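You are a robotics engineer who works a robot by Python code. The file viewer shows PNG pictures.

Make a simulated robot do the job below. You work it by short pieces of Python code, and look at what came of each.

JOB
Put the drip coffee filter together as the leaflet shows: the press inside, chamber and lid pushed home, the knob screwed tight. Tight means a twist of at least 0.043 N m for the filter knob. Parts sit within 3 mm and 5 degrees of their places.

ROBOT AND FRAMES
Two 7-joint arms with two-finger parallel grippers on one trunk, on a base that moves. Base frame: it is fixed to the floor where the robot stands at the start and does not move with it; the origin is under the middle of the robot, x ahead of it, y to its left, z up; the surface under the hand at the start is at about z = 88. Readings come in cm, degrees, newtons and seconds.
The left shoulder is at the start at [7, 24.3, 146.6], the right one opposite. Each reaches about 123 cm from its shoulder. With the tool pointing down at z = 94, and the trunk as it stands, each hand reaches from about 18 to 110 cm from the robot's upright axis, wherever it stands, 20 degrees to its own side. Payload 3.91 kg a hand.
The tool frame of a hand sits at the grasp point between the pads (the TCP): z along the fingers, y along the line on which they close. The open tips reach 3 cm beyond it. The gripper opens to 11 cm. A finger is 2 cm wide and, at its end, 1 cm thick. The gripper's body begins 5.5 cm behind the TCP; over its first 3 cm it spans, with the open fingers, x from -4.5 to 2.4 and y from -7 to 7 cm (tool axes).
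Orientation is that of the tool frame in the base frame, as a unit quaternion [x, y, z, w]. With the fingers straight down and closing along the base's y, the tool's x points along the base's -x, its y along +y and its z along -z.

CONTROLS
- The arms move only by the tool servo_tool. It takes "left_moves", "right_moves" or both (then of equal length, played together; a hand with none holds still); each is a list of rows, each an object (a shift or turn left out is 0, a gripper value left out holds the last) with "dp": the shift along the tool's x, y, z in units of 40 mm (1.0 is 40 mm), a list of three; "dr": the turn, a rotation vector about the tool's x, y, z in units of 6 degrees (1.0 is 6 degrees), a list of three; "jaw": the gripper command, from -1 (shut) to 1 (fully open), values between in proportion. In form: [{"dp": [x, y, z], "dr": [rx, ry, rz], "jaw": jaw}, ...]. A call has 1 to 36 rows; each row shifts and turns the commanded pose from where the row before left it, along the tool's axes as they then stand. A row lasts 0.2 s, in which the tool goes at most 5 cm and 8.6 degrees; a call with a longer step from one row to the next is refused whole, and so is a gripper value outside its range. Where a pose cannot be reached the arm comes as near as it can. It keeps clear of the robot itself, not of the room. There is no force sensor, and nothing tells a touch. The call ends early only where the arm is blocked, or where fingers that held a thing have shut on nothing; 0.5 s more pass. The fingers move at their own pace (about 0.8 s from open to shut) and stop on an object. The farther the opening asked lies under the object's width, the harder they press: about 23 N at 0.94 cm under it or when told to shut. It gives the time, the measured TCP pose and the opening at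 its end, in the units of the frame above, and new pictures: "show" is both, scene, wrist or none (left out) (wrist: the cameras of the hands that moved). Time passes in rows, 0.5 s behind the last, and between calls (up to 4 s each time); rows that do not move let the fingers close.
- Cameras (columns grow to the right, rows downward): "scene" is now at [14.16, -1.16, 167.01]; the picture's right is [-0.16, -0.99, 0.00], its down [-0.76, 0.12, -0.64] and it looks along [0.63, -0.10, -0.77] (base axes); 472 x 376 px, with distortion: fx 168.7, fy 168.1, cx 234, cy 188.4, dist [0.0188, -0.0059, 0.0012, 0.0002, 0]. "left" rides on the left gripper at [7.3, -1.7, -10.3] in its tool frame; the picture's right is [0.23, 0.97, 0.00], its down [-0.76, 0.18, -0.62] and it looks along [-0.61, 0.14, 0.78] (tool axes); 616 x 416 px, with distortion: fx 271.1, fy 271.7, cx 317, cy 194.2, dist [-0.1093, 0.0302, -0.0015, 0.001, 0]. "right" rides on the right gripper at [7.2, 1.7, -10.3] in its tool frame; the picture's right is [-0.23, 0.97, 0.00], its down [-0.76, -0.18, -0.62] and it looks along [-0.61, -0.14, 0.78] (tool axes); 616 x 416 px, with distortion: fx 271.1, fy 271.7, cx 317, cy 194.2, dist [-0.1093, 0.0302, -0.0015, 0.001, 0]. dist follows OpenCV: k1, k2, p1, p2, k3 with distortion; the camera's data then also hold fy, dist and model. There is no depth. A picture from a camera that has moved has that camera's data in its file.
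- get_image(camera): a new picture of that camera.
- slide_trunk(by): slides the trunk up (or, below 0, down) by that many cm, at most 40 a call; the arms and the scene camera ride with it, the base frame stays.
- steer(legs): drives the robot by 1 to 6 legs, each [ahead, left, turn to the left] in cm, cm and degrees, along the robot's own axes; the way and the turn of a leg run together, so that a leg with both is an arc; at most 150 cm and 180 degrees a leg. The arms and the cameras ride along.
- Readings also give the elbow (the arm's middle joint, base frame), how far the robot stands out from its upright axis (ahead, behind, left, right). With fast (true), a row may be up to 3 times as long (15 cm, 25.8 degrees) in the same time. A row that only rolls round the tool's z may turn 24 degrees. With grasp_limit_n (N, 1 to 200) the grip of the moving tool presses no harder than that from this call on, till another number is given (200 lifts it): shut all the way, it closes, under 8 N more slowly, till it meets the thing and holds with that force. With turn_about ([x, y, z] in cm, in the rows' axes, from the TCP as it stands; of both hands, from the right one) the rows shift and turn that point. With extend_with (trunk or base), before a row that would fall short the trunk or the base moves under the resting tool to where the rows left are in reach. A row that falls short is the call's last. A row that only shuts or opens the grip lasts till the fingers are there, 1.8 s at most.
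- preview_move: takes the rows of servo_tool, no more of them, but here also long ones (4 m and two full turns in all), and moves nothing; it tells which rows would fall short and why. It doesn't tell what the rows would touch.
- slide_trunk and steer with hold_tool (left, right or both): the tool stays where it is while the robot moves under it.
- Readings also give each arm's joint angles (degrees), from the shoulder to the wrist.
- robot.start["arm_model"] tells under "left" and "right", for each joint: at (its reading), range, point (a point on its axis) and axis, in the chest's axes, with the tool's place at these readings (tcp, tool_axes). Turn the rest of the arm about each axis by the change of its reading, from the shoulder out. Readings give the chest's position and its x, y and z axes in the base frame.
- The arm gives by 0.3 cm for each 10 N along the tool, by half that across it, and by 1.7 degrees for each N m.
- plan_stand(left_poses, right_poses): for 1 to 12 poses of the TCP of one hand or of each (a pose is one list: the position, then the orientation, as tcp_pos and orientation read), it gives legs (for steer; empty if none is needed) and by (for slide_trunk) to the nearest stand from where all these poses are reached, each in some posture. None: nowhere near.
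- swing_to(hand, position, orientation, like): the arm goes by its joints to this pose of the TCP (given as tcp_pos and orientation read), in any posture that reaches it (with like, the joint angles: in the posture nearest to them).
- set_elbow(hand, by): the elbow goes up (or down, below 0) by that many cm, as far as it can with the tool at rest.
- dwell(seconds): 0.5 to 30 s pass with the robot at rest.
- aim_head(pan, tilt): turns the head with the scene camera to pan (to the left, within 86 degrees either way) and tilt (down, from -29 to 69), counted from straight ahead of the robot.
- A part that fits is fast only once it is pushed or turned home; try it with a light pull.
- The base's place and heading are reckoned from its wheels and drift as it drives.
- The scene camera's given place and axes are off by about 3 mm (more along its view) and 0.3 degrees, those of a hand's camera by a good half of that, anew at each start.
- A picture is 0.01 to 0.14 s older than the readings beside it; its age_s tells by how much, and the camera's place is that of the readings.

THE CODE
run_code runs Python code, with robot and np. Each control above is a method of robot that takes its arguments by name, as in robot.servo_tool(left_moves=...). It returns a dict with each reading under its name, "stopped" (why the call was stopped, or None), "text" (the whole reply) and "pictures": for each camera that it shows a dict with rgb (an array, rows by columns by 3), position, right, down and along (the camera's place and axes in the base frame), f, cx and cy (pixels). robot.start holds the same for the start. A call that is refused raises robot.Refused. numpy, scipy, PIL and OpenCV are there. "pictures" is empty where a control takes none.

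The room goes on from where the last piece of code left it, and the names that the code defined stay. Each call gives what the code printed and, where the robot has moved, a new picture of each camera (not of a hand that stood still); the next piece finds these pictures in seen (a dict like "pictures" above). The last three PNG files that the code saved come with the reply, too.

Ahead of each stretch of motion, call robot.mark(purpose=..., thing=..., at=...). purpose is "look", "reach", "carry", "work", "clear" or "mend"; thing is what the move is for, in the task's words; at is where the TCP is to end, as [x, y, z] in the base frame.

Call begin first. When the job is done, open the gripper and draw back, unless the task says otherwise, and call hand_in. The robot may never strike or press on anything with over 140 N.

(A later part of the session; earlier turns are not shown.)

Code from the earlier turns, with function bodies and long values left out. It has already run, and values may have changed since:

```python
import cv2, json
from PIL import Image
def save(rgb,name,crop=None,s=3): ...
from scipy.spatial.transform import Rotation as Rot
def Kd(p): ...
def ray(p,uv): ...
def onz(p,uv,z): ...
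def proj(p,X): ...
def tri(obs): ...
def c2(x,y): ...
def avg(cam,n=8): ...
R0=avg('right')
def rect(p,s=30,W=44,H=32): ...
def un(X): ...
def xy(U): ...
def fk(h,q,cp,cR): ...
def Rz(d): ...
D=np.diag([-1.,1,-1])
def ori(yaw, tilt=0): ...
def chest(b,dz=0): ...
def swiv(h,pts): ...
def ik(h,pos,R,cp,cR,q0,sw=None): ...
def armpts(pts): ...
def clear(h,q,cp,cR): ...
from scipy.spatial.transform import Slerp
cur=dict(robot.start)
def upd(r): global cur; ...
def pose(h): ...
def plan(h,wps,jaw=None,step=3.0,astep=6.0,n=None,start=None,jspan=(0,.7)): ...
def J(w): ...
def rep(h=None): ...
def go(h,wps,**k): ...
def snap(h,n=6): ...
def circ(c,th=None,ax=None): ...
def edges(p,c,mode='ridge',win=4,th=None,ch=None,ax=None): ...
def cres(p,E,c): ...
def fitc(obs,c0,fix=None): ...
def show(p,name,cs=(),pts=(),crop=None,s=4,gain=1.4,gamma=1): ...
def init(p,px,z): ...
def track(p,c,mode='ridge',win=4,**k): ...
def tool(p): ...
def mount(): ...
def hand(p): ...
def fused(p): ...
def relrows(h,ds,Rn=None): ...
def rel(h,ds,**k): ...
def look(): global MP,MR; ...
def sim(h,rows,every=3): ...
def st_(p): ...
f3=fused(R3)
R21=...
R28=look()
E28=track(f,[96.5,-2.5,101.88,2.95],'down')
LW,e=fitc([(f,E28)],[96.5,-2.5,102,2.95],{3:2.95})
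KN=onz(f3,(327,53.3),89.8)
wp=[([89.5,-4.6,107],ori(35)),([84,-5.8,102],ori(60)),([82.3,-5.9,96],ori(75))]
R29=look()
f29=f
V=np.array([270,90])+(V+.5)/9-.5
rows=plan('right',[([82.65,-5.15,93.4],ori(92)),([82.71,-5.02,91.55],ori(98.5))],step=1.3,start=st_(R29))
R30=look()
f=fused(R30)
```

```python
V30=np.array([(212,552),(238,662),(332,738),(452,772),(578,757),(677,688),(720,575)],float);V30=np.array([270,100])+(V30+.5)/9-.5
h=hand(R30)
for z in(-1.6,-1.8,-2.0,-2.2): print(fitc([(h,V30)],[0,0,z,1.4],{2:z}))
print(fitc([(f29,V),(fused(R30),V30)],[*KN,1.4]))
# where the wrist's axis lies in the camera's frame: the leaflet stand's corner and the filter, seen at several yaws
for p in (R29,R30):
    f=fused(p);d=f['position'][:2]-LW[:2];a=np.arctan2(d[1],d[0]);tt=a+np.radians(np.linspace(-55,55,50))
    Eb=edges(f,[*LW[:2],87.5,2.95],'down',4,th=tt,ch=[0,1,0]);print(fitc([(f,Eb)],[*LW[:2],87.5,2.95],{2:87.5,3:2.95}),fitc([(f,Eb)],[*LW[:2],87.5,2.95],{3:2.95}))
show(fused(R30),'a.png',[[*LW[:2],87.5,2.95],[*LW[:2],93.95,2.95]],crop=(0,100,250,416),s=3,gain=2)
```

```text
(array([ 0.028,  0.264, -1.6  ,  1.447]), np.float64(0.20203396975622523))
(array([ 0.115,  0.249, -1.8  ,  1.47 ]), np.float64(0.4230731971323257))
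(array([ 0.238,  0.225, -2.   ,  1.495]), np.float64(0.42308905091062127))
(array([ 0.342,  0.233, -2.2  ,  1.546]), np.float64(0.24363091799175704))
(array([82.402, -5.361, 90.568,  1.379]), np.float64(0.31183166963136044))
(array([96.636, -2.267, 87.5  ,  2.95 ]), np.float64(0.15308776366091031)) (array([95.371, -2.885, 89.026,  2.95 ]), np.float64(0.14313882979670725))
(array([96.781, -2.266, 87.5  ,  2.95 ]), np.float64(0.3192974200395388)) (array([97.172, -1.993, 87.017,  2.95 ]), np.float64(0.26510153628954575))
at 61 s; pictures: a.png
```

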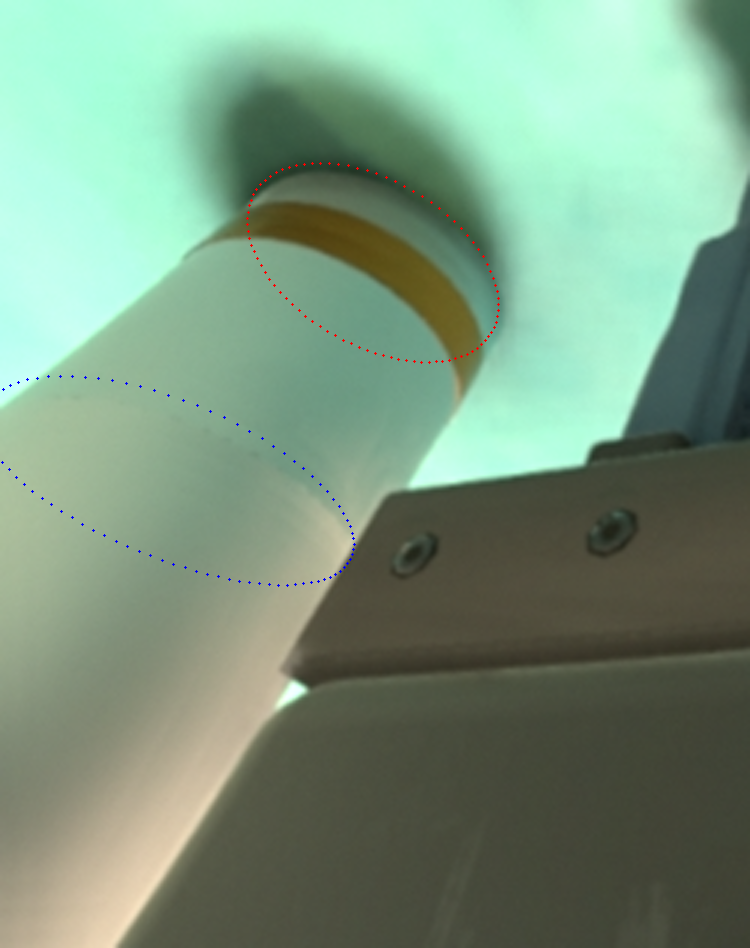

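```python
r=upd(robot.servo_tool(right_moves=[{'dp':[.01,.04,0],'jaw':-1},{'jaw':-1}]));rep('right')
R31=look()
if 2.3<cur['right_grip_width']<3.0:
    wp=[([83.2,-5.6,98],ori(106)),([86.5,-5.3,106.5],ori(120)),([92,-3.8,109.3],ori(133)),([96.62,-2.45,108.4],ori(140))]
    rows=plan('right',wp,step=2.6,start=st_(R31));sim('right',rows,3);print(robot.preview_move(right_moves=rows)['text'])
    robot.mark(purpose='carry',thing='filter knob',at=[96.6,-2.45,106.8])
    r=upd(robot.servo_tool(right_moves=rows));rep('right')
    R32=look();f=fused(R32)
    show(f,'a.png',[LW],crop=(255,60,385,200),s=8,gain=1.8)
show(R31,'b.png',crop=(270,100,370,200),s=9,gain=2.5)
```

```text
right tcp [82.5  -5.18 91.69] yaw 98.60 z-axis(deg) [0.075 0.087] w 2.61 q [ 47.5  45.9 -72.9 102.2  58.4 -81.4 -44.4] elbow un [-40.68   27.656 120.39 ] leaf 5.4 wall 7.6 sw -13
t 61.9 stopped None chest [13.97, 17.51, 146.65] out [81.3, 27.0, 71.9, 69.8]
fused tcp [82.548 -5.143 91.684] tilt [0.13  0.086] yaw 98.66
0 [ 6.3 10.7 92.3] [ 48.  45. -73. 101.  59. -82. -46.] err 0.00 hand-leaf 8.2 arm-leaf 6.1 wall 7.7 sw -13 [-40.   27.3 120.3]
3 [ 6.8 11.4 98.4] [ 50.  47. -69. 104.  62. -87. -53.] err 0.00 hand-leaf 6.4 arm-leaf 6.8 wall 6.7 sw -14 [-40.1  28.3 122.1]
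6 [  9.3  12.6 106. ] [ 53.  45. -65. 104.  65. -93. -66.] err 0.00 hand-leaf 8.0 arm-leaf 11.5 wall 6.3 sw -17 [-38.   28.7 123.9]
9 [ 15.9  14.4 109.3] [ 59.  41. -66.  96.  67. -95. -85.] err 0.00 hand-leaf 8.3 arm-leaf 15.0 wall 7.1 sw -18 [-32.2  27.9 125.8]
12 [ 19.9  15.3 108.4] [ 62.  37. -69.  89.  68. -93. -93.] err 0.00 hand-leaf 8.7 arm-leaf 15.1 wall 8.1 sw -17 [-28.7  26.9 126.6]
every row is in reach
right tcp [ 96.49  -2.4  108.15] yaw 140.12 z-axis(deg) [-0.401 -0.098] w 2.61 q [ 64.1  38.9 -72.3  91.4  69.9 -91.  -90.7] elbow un [-29.38  28.3  128.34] leaf 15.2 wall 6.9 sw -14
t 65.4 stopped None chest [14.21, 17.38, 146.67] out [90.7, 27.0, 72.0, 64.9]
fused tcp [ 96.567  -2.412 108.173] tilt [-0.314 -0.124] yaw 140.07
at 65 s; pictures: scene, right, a.png, b.png
```

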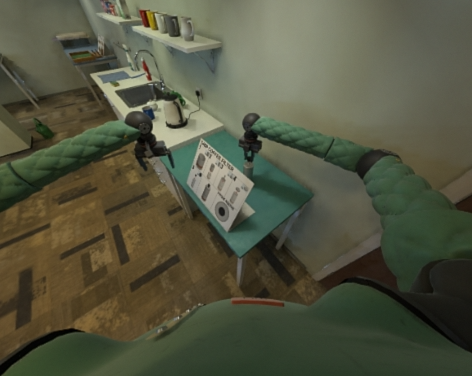

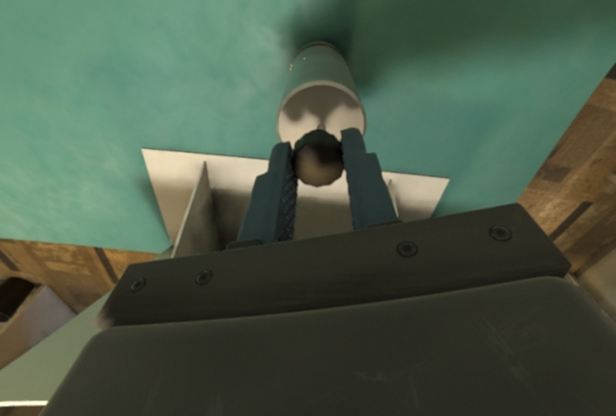

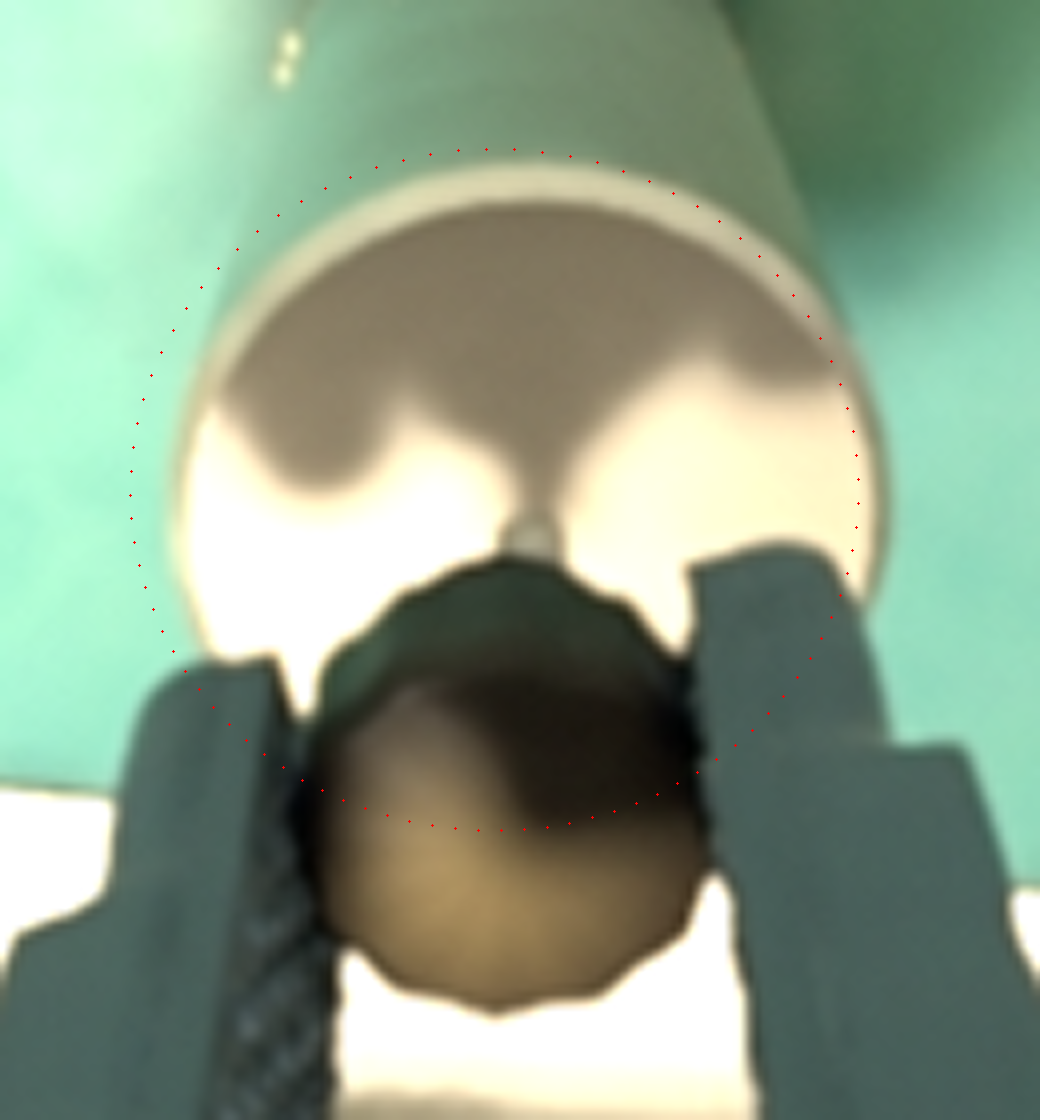

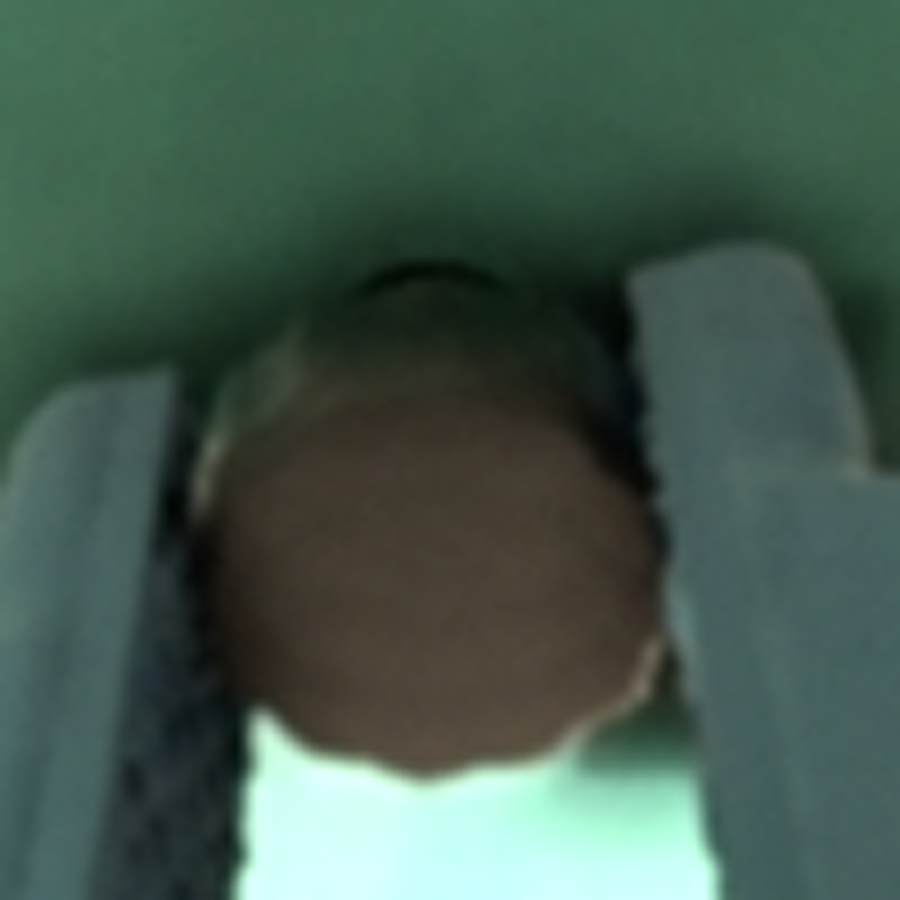

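```python
def lidfit(p,c0,half=95,win=4):
    f=fused(p);d=f['position'][:2]-np.array(c0[:2]);a=np.arctan2(d[1],d[0]);tt=a+np.radians(np.linspace(-half,half,90));c=np.array(c0,float)
    for w in(win+2,win,2):
        E=edges(f,c,'down',w,th=tt,ch=[1,-.75,0]);c,e=fitc([(f,E)],c,{2:c0[2],3:2.95})
    return c,e,fitc([(f,E)],c,{3:2.95})[0],E
c28,e,cf,_=lidfit(R28,[*LW[:2],101.87,2.95]);print('28',c28,e,cf)
c32,e,cf,E32=lidfit(R32,[96.3,-2.6,101.87,2.95]);print('32',c32,e,cf)
dl=np.linalg.solve((Rz(140)-Rz(10))[:2,:2],c32[:2]-c28[:2]);print('axis in hand frame',dl,'true lid',c28[:2]-Rz(10)[:2,:2]@dl)
h=hand(R32)
cv=lambda a:np.array([255,60])+(np.array(a,float)+.5)/8-.5
Vt=cv([(397,991),(497,1018),(603,997),(686,937)]);Vb=cv([(327,662),(400,597),(505,553),(628,603)])
for z in(-1.5,-1.7,-1.9): print('top',z,onz(h,Vt,z)[:,:2].ravel())
for z in(-2.8,-3.0,-3.2): print('bot',z,onz(h,Vb,z)[:,:2].ravel())
Et=edges(h,[.15,.09,-1.8,1.38],'up',4,th=np.radians(np.linspace(-60,45,60)),ch=[0,1,0]);Eb=edges(h,[.15,.09,-3.0,1.38],'up',4,th=np.radians(np.linspace(115,240,70)),ch=[0,1,0])
for r_ in(1.3,1.35,1.4): print(r_,fitc([(h,Et)],[.1,.09,-1.8,r_],{1:.09,3:r_}),fitc([(h,Eb)],[.1,.09,-3,r_],{1:.09,3:r_}))
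for x in(0,.1,.2,.3): print(x,fitc([(h,Et)],[x,.09,-1.8,1.35],{0:x,3:1.35}),fitc([(h,Eb)],[x,.09,-3,1.35],{0:x,3:1.35}))
show(fused(R32),'a.png',[c32,[*c32[:2],102.1,.3]],[Et,Eb],crop=(265,70,375,195),s=9,gain=1.2)
```

```text
28 [ 96.563  -2.439 101.87    2.95 ] 0.09505415075001789 [ 96.543  -2.438 101.959   2.95 ]
32 [ 96.274  -2.539 101.87    2.95 ] 0.07921162977858122 [ 96.271  -2.532 101.838   2.95 ]
axis in hand frame [0.14  0.094] true lid [96.442 -2.556]
top -1.5 [ 0.982 -0.903  1.354 -0.304  1.344  0.427  0.99   1.055]
top -1.7 [ 1.123 -0.948  1.501 -0.338  1.491  0.405  1.13   1.043]
top -1.9 [ 1.263 -0.993  1.647 -0.373  1.637  0.383  1.271  1.032]
bot -2.8 [-0.839 -0.956 -1.185 -0.362 -1.331  0.377 -0.803  1.081]
bot -3.0 [-0.741 -0.997 -1.092 -0.394 -1.24   0.356 -0.705  1.072]
bot -3.2 [-0.642 -1.038 -0.999 -0.426 -1.149  0.335 -0.606  1.062]
1.3 (array([-0.066,  0.09 , -1.328,  1.3  ]), np.float64(0.3534564937388822)) (array([-0.16 ,  0.09 , -2.423,  1.3  ]), np.float64(0.40622499293045783))
1.35 (array([-0.083,  0.09 , -1.381,  1.35 ]), np.float64(0.345084758393083)) (array([-0.091,  0.09 , -2.437,  1.35 ]), np.float64(0.4809952762435433))
1.4 (array([-0.116,  0.09 , -1.413,  1.4  ]), np.float64(0.30927140562807476)) (array([-0.018,  0.09 , -2.468,  1.4  ]), np.float64(0.5626873729439078))
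0 (array([ 0.   ,  0.073, -1.492,  1.35 ]), np.float64(0.3322495748610346)) (array([ 0.   ,  0.059, -2.647,  1.35 ]), np.float64(0.43445747391783657))
0.1 (array([ 0.1  ,  0.053, -1.625,  1.35 ]), np.float64(0.33678553511698317)) (array([ 0.1  ,  0.029, -2.883,  1.35 ]), np.float64(0.3936906501729491))
0.2 (array([ 0.2  ,  0.032, -1.759,  1.35 ]), np.float64(0.3410098931039135)) (array([ 0.2  , -0.   , -3.125,  1.35 ]), np.float64(0.4402950978810219))
0.3 (array([ 0.3  ,  0.01 , -1.892,  1.35 ]), np.float64(0.3520408108505587)) (array([ 0.3  , -0.025, -3.365,  1.35 ]), np.float64(0.5348343746308625))
at 65 s; pictures: a.png
```

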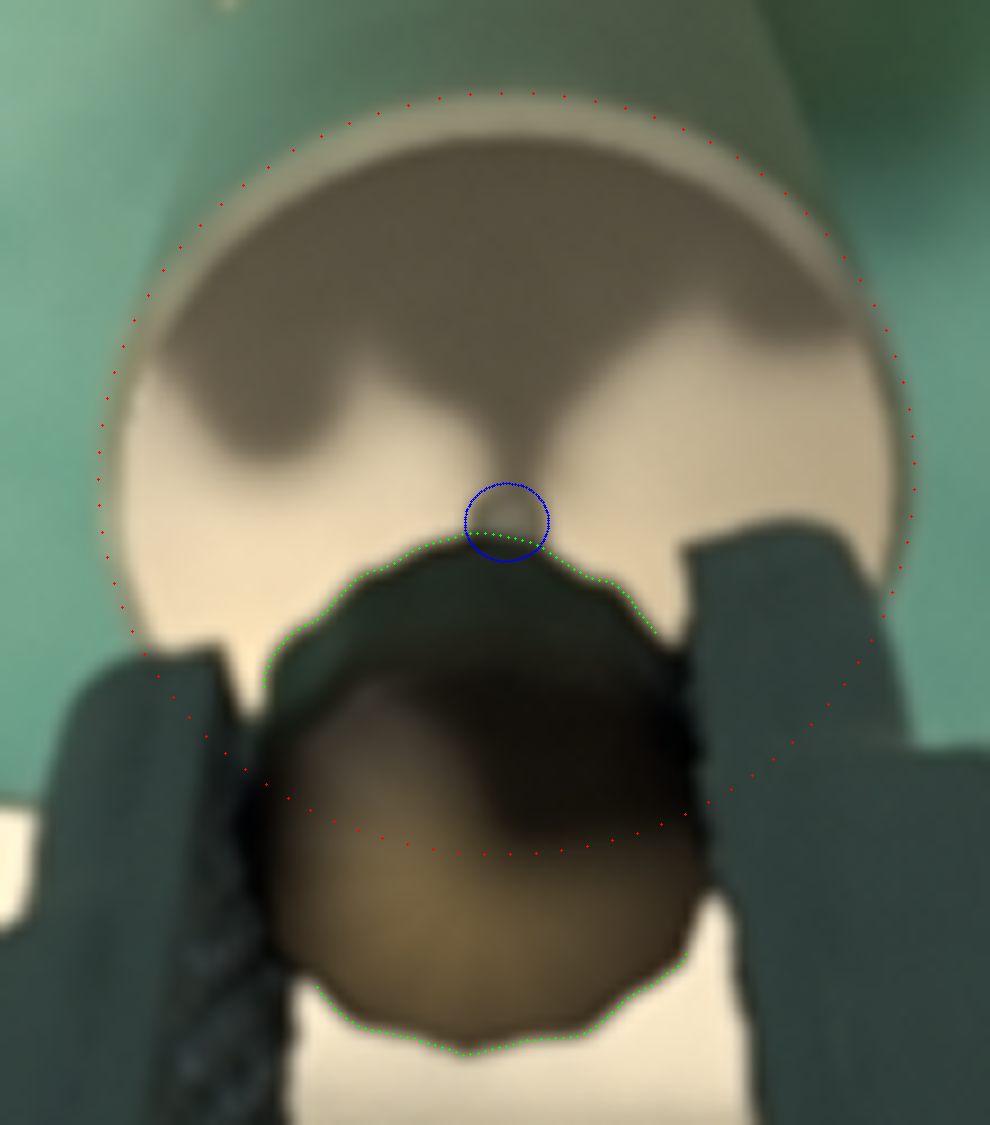

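```python
AX=np.array([96.44,-2.555])
rows=plan('right',[([*AX,107.8],ori(214))],astep=14,start=st_(R32),n=10)
print(max(np.linalg.norm(w['dr'])*6 for w in rows))
rows=plan('right',[([*AX,107.8],ori(214))],start=st_(R32),n=12);print(robot.preview_move(right_moves=rows)['text'])
r=upd(robot.servo_tool(right_moves=rows));rep('right')
R33=look();f=fused(R33)
KH=np.array([.10,.06,-4.18])
def yawof(f):return np.degrees(np.arctan2(-f['R'][0,1],f['R'][1,1]))
def lidguess(f):return [*(AX+Rz(yawof(f))[:2,:2]@dl),101.87,2.95]
c33,e,cf,E33=lidfit(R33,lidguess(f));kw=f['tcp']+f['R']@D@KH;print('lid',c33,e,cf,'guess',lidguess(f),'knob',kw,'shift',c33[:2]-kw[:2])
show(f,'a.png',[c33,[*c33[:2],102.1,.3]],[Et,Eb],crop=(265,70,375,195),s=9,gain=1.4)
```

```text
9.335334288939949
every row is in reach
right tcp [ 96.4   -2.7  107.77] yaw -145.92 z-axis(deg) [0.472 0.025] w 2.61 q [  68.1   40.2  -78.7   91.9   72.6  -86.7 -163.6] elbow un [-29.341  28.898 131.11 ] leaf 14.9 wall 6.0 sw -9
t 68.3 stopped None chest [14.18, 17.48, 146.54] out [93.2, 27.0, 72.0, 65.4]
fused tcp [ 96.478  -2.627 107.844] tilt [0.492 0.033] yaw -145.89
lid [ 96.4    -2.659 101.87    2.95 ] 0.18066818576635263 [ 96.437  -2.643 102.037   2.95 ] guess [np.float64(96.37723202370978), np.float64(-2.7113373199993154), 101.87, 2.95] knob [ 96.465  -2.73  103.664] shift [-0.065  0.071]
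at 68 s; pictures: scene, right, a.png
```

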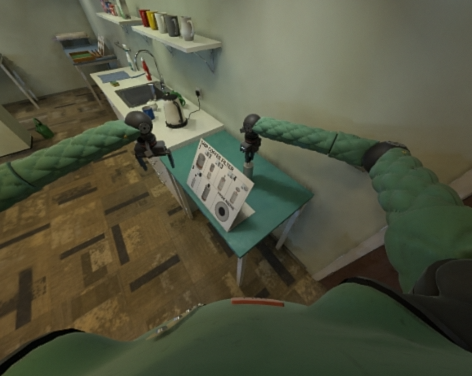

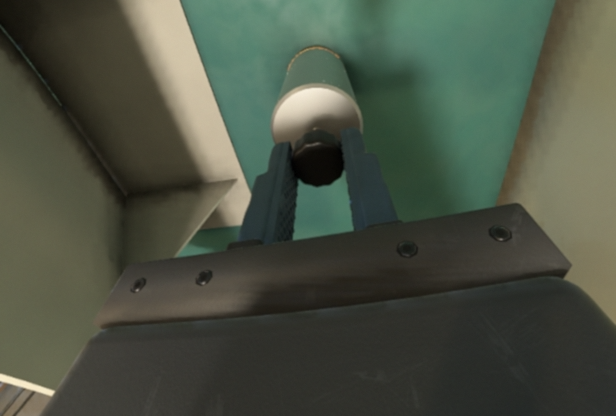

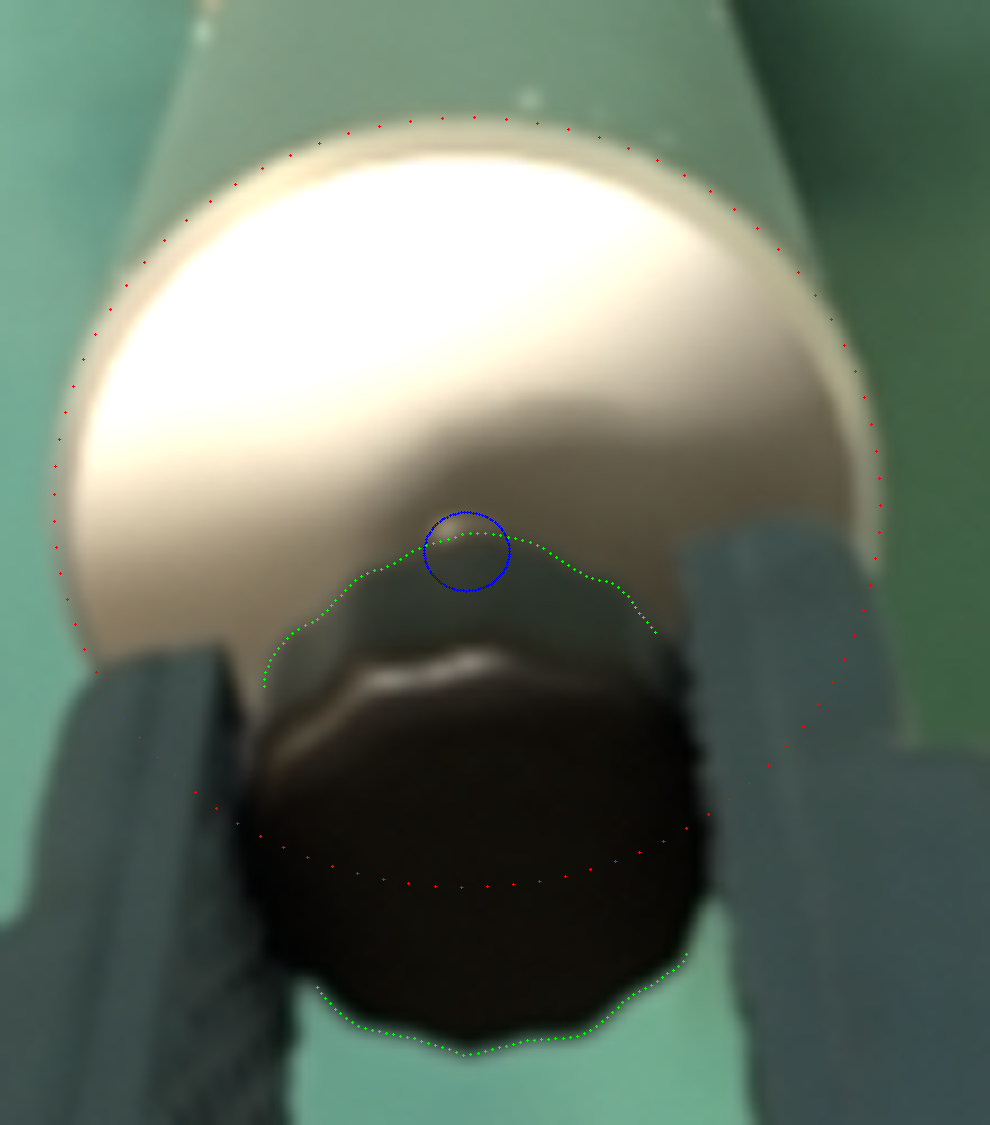

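```python
t0,R0n=st_(R33)
Rm=Slerp([0,1],Rot.from_matrix([R0n,ori(214.1)]))(.6).as_matrix()
rows=plan('right',[(t0+[-.04,.07,-.35],Rm),(t0+[-.04,.07,-1.4],None)],start=(t0,R0n),n=6,step=.3)
r=upd(robot.servo_tool(right_moves=rows));rep('right');zc=t0[2]-1.4
def chk(name='a.png'):
    p=look();f=fused(p)
    c,e,cf,E=lidfit(p,lidguess(f),half=85);kw=f['tcp']+f['R']@D@KH;print('zc',zc,'lid',c,e,cf,'knob',kw,'shift',c[:2]-kw[:2], 'true lid',c[:2]-Rz(yawof(f))[:2,:2]@dl)
    print('lid in hand',fitc([(hand(p),E)],[.1,.06,-4.5,2.95],{0:.1,3:2.95})[0],fitc([(hand(p),E)],[.1,.06,-4.5,2.95],{3:2.95})[0])
    show(f,name,[c],[Et,Eb],crop=(250,35,390,200),s=7,gain=1.4);return p
R34=chk()
```

```text
right tcp [ 96.2   -2.57 106.41] yaw -146.03 z-axis(deg) [0.186 0.177] w 2.61 q [  67.3   40.   -78.9   91.5   72.1  -86.  -163.6] elbow un [-29.608  28.699 130.51 ] leaf 13.9 wall 6.2 sw -9
t 69.7 stopped None chest [14.18, 17.48, 146.54] out [93.1, 27.0, 72.0, 65.3]
fused tcp [ 96.226  -2.594 106.393] tilt [0.229 0.14 ] yaw -146.02
zc 106.44435080270547 lid [ 96.311  -2.649 101.87    2.95 ] 0.09733942185670967 [ 96.336  -2.639 101.977   2.95 ] knob [ 96.193  -2.689 102.213] shift [0.118 0.041] true lid [96.374 -2.492]
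lid in hand [ 0.1    0.093 -4.917  2.95 ] [-0.046  0.098 -4.426  2.95 ]
at 70 s; pictures: scene, right, a.png
```

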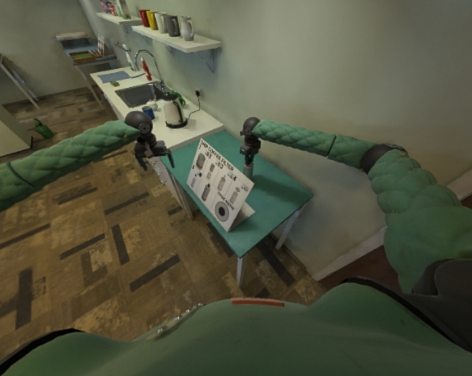

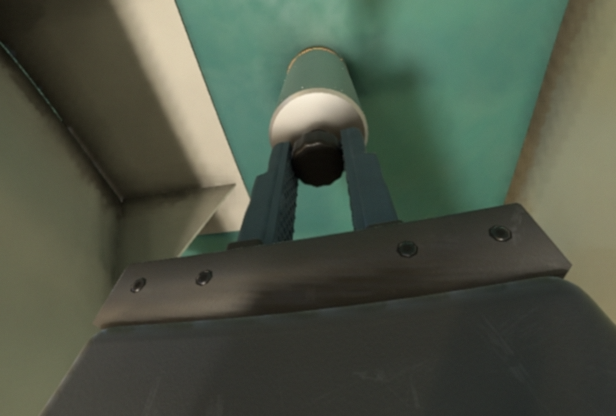

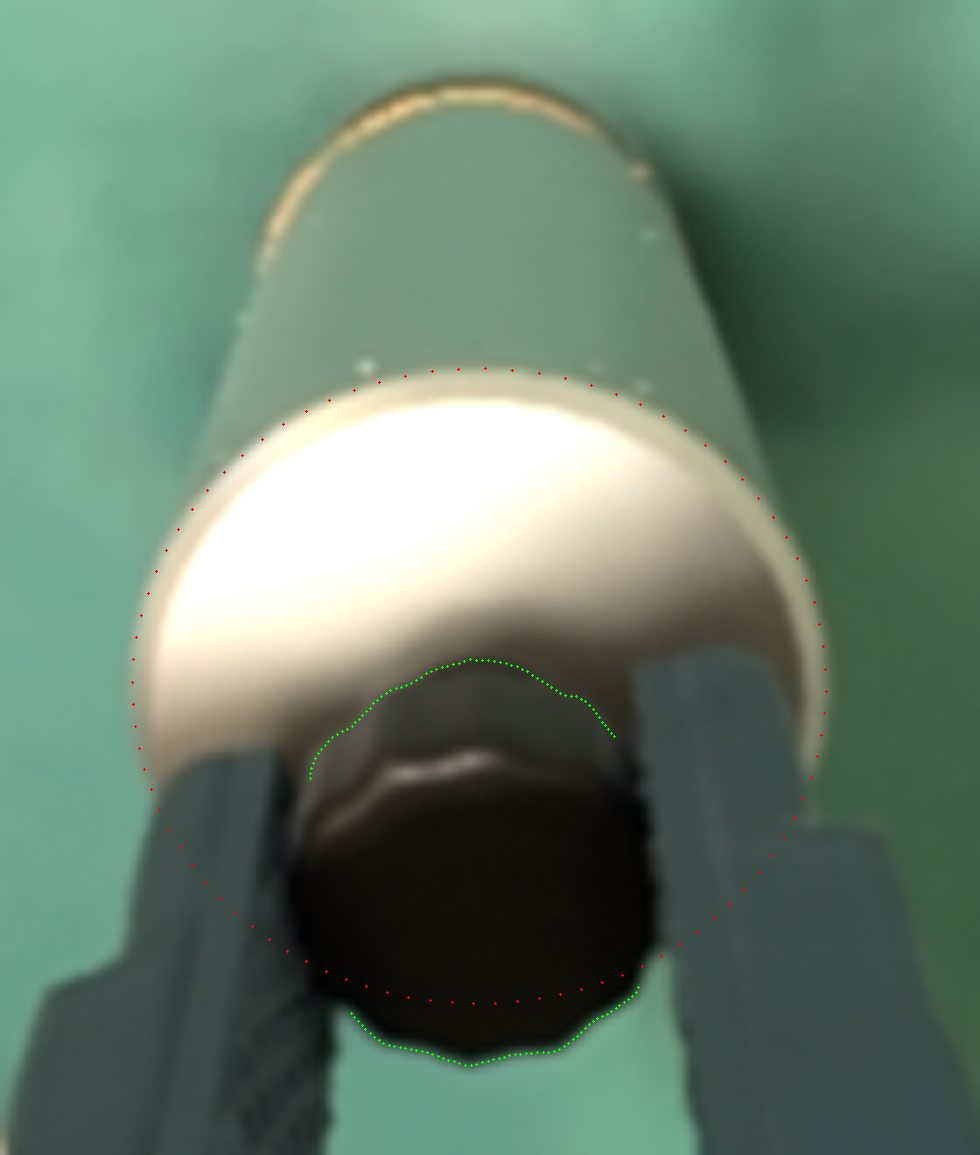

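```python
robot.mark(purpose='work',thing='filter knob',at=[96.42,-2.55,106.1])
r=rel('right',[[.1,.02,-.2],[.07,.02,-.2]]);zc-=.4
R35=chk()
```

```text
right tcp [ 96.43  -2.54 106.35] yaw -146.03 z-axis(deg) [0. 0.] w 2.61 q [  67.9   39.8  -79.9   90.7   72.8  -85.6 -163.8] elbow un [-29.283  28.977 130.72 ] leaf 14.0 wall 6.3 sw -9
t 70.4 stopped None chest [13.97, 17.5, 146.63] out [93.3, 27.0, 72.0, 65.0]
fused tcp [ 96.435  -2.563 106.313] tilt [-0.049  0.061] yaw -146.05
zc 106.04435080270547 lid [ 96.481  -2.621 101.87    2.95 ] 0.09558253754389376 [ 96.505  -2.612 101.971   2.95 ] knob [ 96.382  -2.664 102.133] shift [0.098 0.044] true lid [96.544 -2.465]
lid in hand [ 0.1    0.075 -4.787  2.95 ] [-0.031  0.085 -4.341  2.95 ]
at 70 s; pictures: scene, a.png
```

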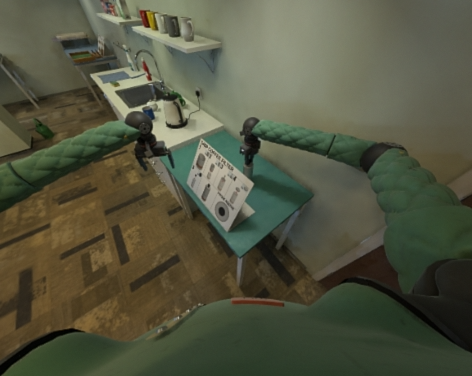

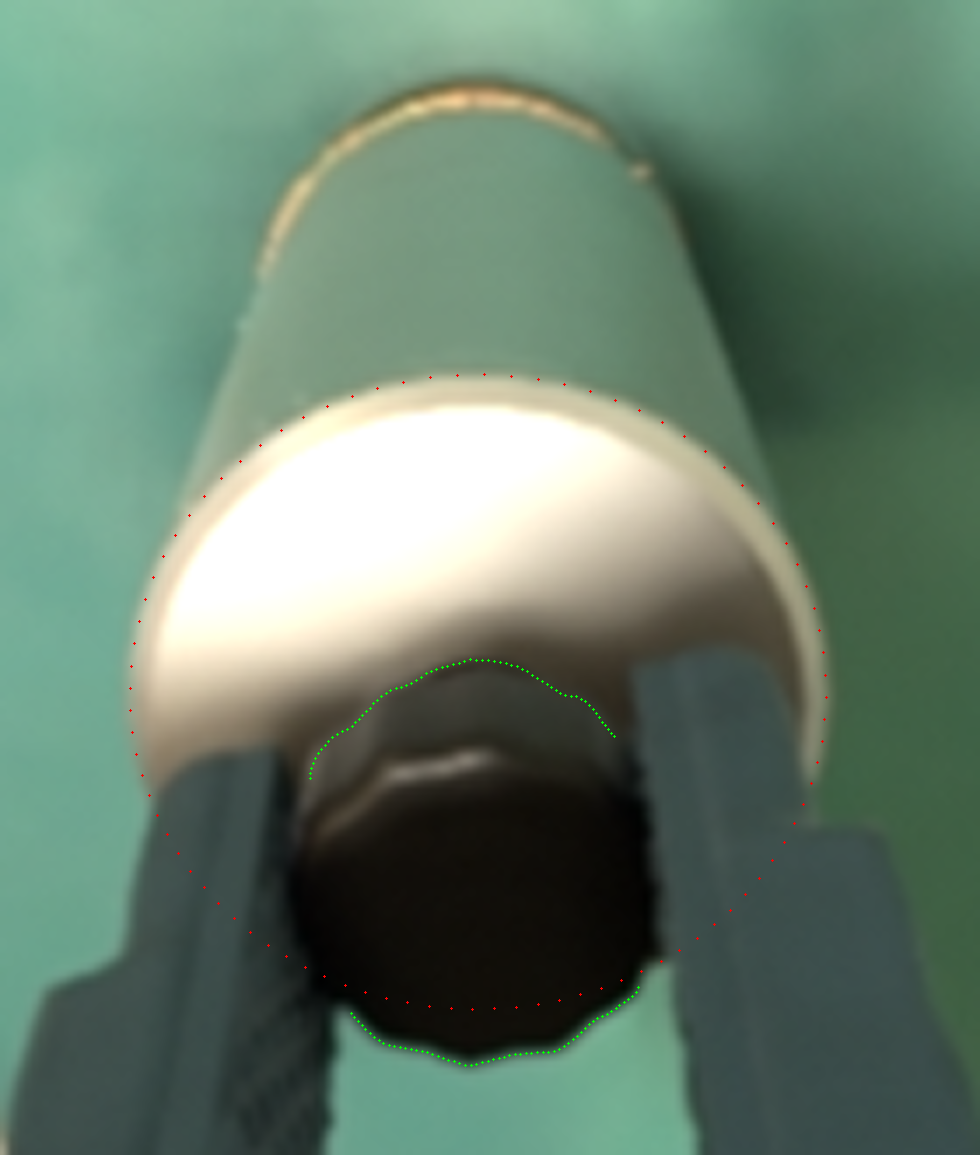

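```python
def turn(deg,dz,per=15,about=(.1,0,0)):
    global zc
    n=int(np.ceil(deg/per))+1;w=np.ones(n);w[0]=w[-1]=.5;w/=w.sum()
    rows=[{'dp':[0,0,float(dz*x/4)],'dr':[0,0,float(deg*x/6)]} for x in w]
    try: r=robot.servo_tool(right_moves=rows,turn_about=list(about))
    except robot.Refused as e:
        print('refused',e)
        if per>8.5: return turn(deg,dz,8.4,about)
        raise
    upd(r);rep('right');zc-=dz;return r
r=turn(120,.08)
R36=chk()
```

```text
right tcp [ 96.57  -2.32 106.34] yaw 93.97 z-axis(deg) [-0.078 -0.084] w 2.61 q [ 60.2  37.8 -68.3  90.5  66.6 -92.  -46.2] elbow un [-29.921  27.092 125.66 ] leaf 13.8 wall 8.1 sw -18
t 72.5 stopped None chest [14.06, 17.54, 146.52] out [89.6, 27.0, 72.0, 64.2]
fused tcp [ 96.571  -2.375 106.317] tilt [-0.106  0.019] yaw 94.00
zc 105.96435080270547 lid [ 96.489  -2.374 101.87    2.95 ] 0.0813806285742611 [ 96.492  -2.364 101.834   2.95 ] knob [ 96.496  -2.278 102.137] shift [-0.007 -0.096] true lid [96.593 -2.506]
lid in hand [ 0.1    0.044 -4.795  2.95 ] [ 0.013  0.07  -4.479  2.95 ]
at 72 s; pictures: scene, right, a.png
```

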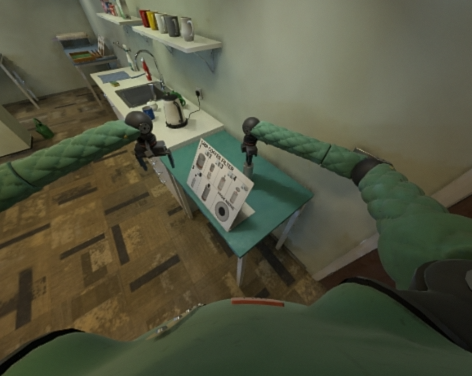

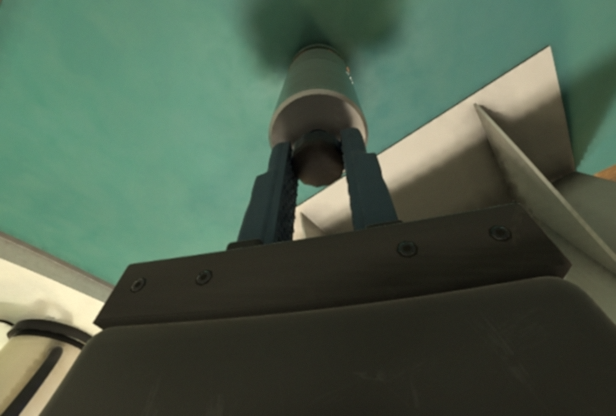

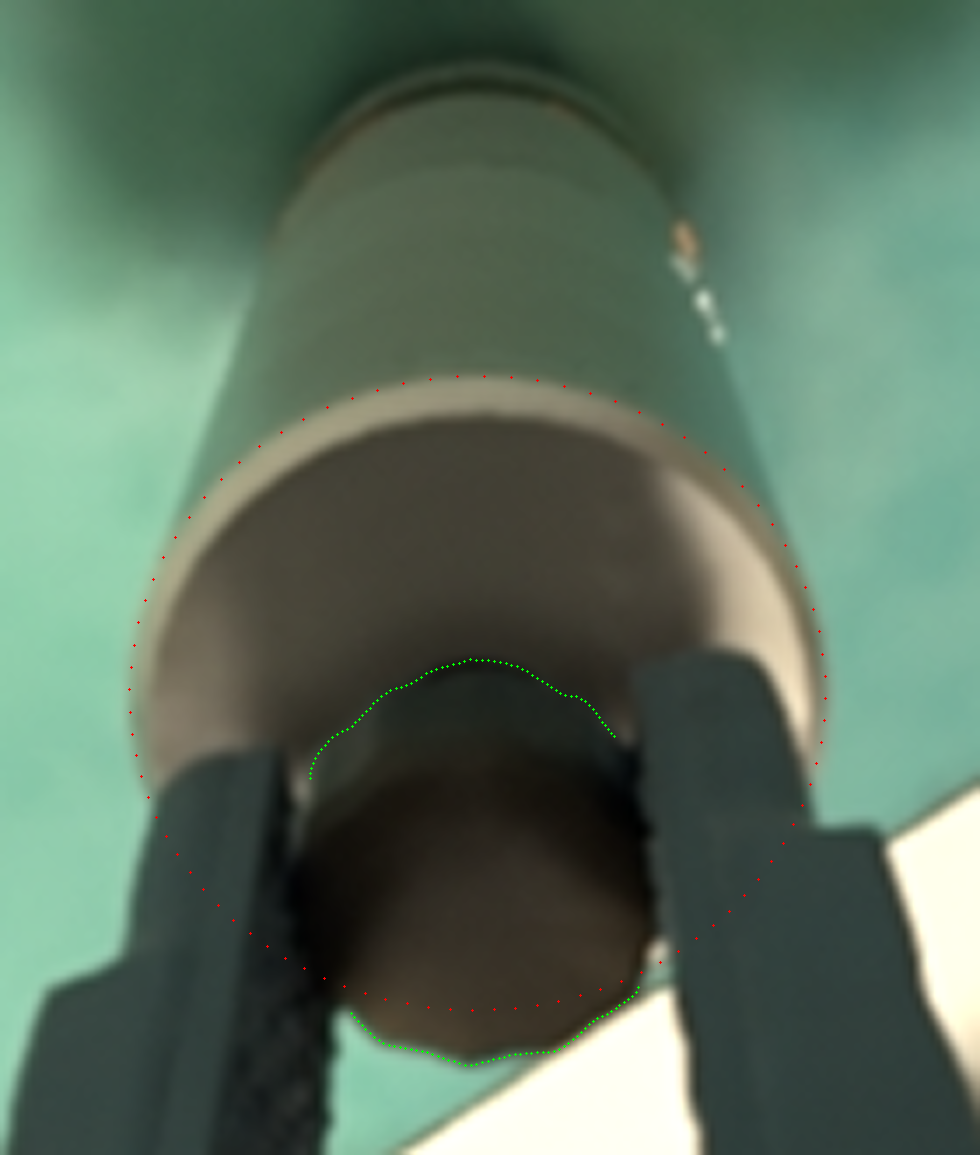

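```python
def basefit(p,c0):
    f=fused(p);d=f['position'][:2]-np.array(c0[:2]);a=np.arctan2(d[1],d[0]);tt=a+np.radians(np.linspace(-50,50,60));c=np.array([*c0[:2],89.0,2.95])
    for w in(3.5,2):
        E=edges(f,c,'ridge',w,th=tt,ch=[.7,0,-1]);c,e=fitc([(f,E)],c,{2:89.0,3:2.95})
    return c,e
for nm,p in (('28',R28),('32',R32),('33',R33),('34',R34),('35',R35),('36',R36)):
    f=fused(p);c,e,cf,E=lidfit(p,lidguess(f),half=85);b,e2=basefit(p,c);y=yawof(f)
    print(nm,round(y),'lid',c[:2]-Rz(y)[:2,:2]@dl,'base',b[:2]-Rz(y)[:2,:2]@dl,'lid-base',c[:2]-b[:2],'in hand axes',Rz(-y)[:2,:2]@(c[:2]-b[:2]),round(e2,2))
```

```text
28 10 lid [96.437 -2.555] base [96.534 -2.585] lid-base [-0.097  0.03 ] in hand axes [-0.09   0.046] 0.08
32 140 lid [96.444 -2.56 ] base [96.405 -2.49 ] lid-base [ 0.04 -0.07] in hand axes [-0.076  0.028] 0.08
33 -146 lid [96.465 -2.5  ] base [96.401 -2.508] lid-base [0.064 0.008] in hand axes [-0.057  0.029] 0.09
34 -146 lid [96.375 -2.492] base [96.284 -2.491] lid-base [ 0.091 -0.001] in hand axes [-0.075  0.052] 0.08
35 -146 lid [96.545 -2.464] base [96.39  -2.514] lid-base [0.155 0.05 ] in hand axes [-0.156  0.045] 0.09
36 94 lid [96.593 -2.506] base [96.538 -2.423] lid-base [ 0.055 -0.083] in hand axes [-0.087 -0.049] 0.07
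at 72 s; pictures: none, as the robot has not moved
```

```python
def turn(deg,dz,shift=(0,0),per=15,about=(.1,0,0),front=False):
    global zc
    n=int(np.ceil(deg/per))+1;w=np.ones(n);w[0]=w[-1]=.5;w/=w.sum()
    wz=w if not front else np.r_[[1/3]*3,np.zeros(n-3)]
    rows=[{'dp':[0,0,float(dz*z/4)],'dr':[0,0,float(deg*x/6)]} for x,z in zip(w,wz)]
    s=pose('right')[1].T@np.array([*shift,0])/4;rows[0]['dp'][0]=float(s[0]);rows[0]['dp'][1]=float(s[1])
    r=robot.servo_tool(right_moves=rows,turn_about=list(about))
    upd(r);rep('right');zc-=dz;return r
r=turn(120,.08,shift=(-.1,0))
R37=chk()
def lean(p):
    f=fused(p);c,e,cf,E=lidfit(p,lidguess(f),half=85);b,e2=basefit(p,c);y=yawof(f)
    print('lid',c[:2]-Rz(y)[:2,:2]@dl,'lean (top - base)',c[:2]-b[:2]-Rz(y)[:2,:2]@np.array([-.075,.034]),round(e2,2))
lean(R37)
```

```text
right tcp [ 96.68  -2.53 106.2 ] yaw -25.65 z-axis(deg) [-0.274 -0.173] w 2.61 q [  50.4   33.3  -52.8   90.3   57.  -100.7   68.6] elbow un [-30.037  22.982 118.48 ] leaf 13.9 wall 11.9 sw -31
t 74.6 stopped None chest [14.03, 17.52, 146.54] out [90.1, 27.0, 72.0, 61.4]
fused tcp [ 96.687  -2.564 106.192] tilt [-0.309 -0.133] yaw -25.64
zc 105.88435080270547 lid [ 96.677  -2.5   101.87    2.95 ] 0.09712245170387178 [ 96.673  -2.496 101.893   2.95 ] knob [ 96.781  -2.563 102.012] shift [-0.103  0.063] true lid [96.511 -2.524]
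lid in hand [ 0.1    0.073 -4.723  2.95 ] [-0.026  0.074 -4.305  2.95 ]
lid [96.511 -2.524] lean (top - base) [0.035 0.019] 0.08
at 75 s; pictures: scene, right, a.png
```

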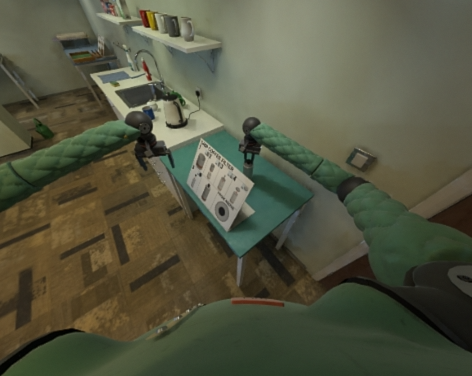

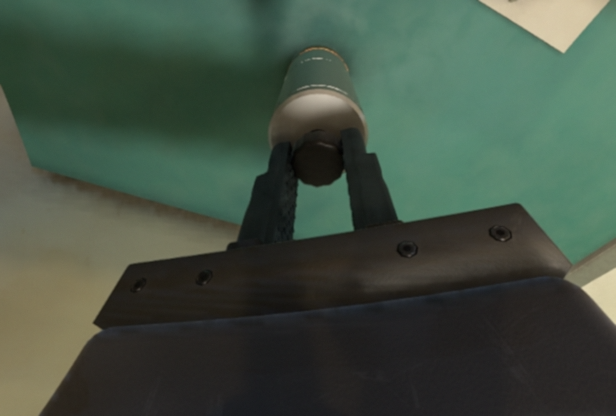

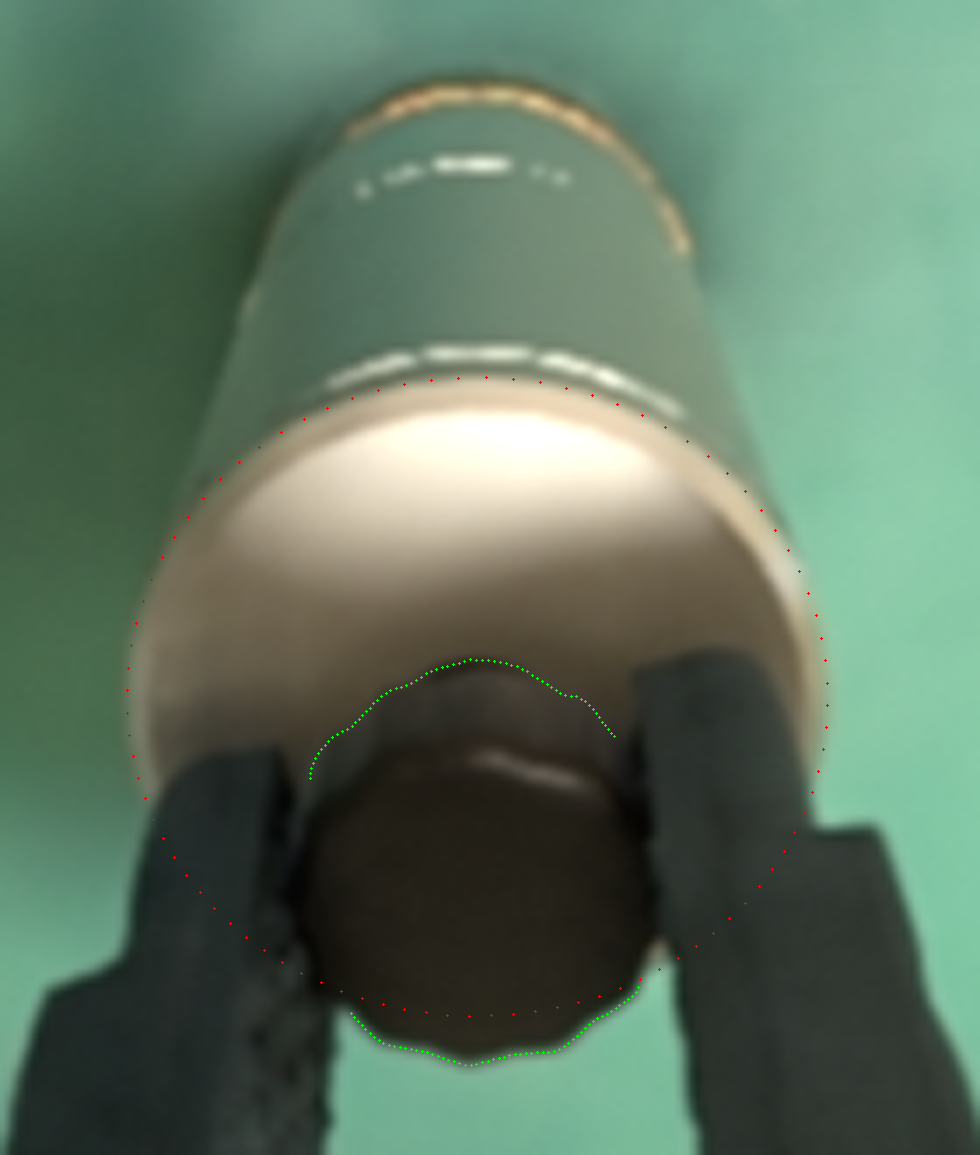

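```python
import time
from scipy.ndimage import gaussian_filter
t_=time.time(); R37b=snap('right',40); print(time.time()-t_)
def hp(p,s=3):
    g=np.log(p['rgbf'].mean(2)+5);return g-gaussian_filter(g,s)
def hpimg(p,k=5000):
    return cv2.resize(np.clip(128+k*hp(p,2)[40:190,260:380],0,255).astype(np.uint8),None,fx=6,fy=6,interpolation=cv2.INTER_CUBIC)
Image.fromarray(np.hstack([hpimg(R37b),hpimg(R36)])).save('a.png')
Image.fromarray(np.hstack([hpimg(R28),hpimg(R21)])).save('b.png')
```

```text
19.292641162872314
at 75 s; pictures: a.png, b.png
```

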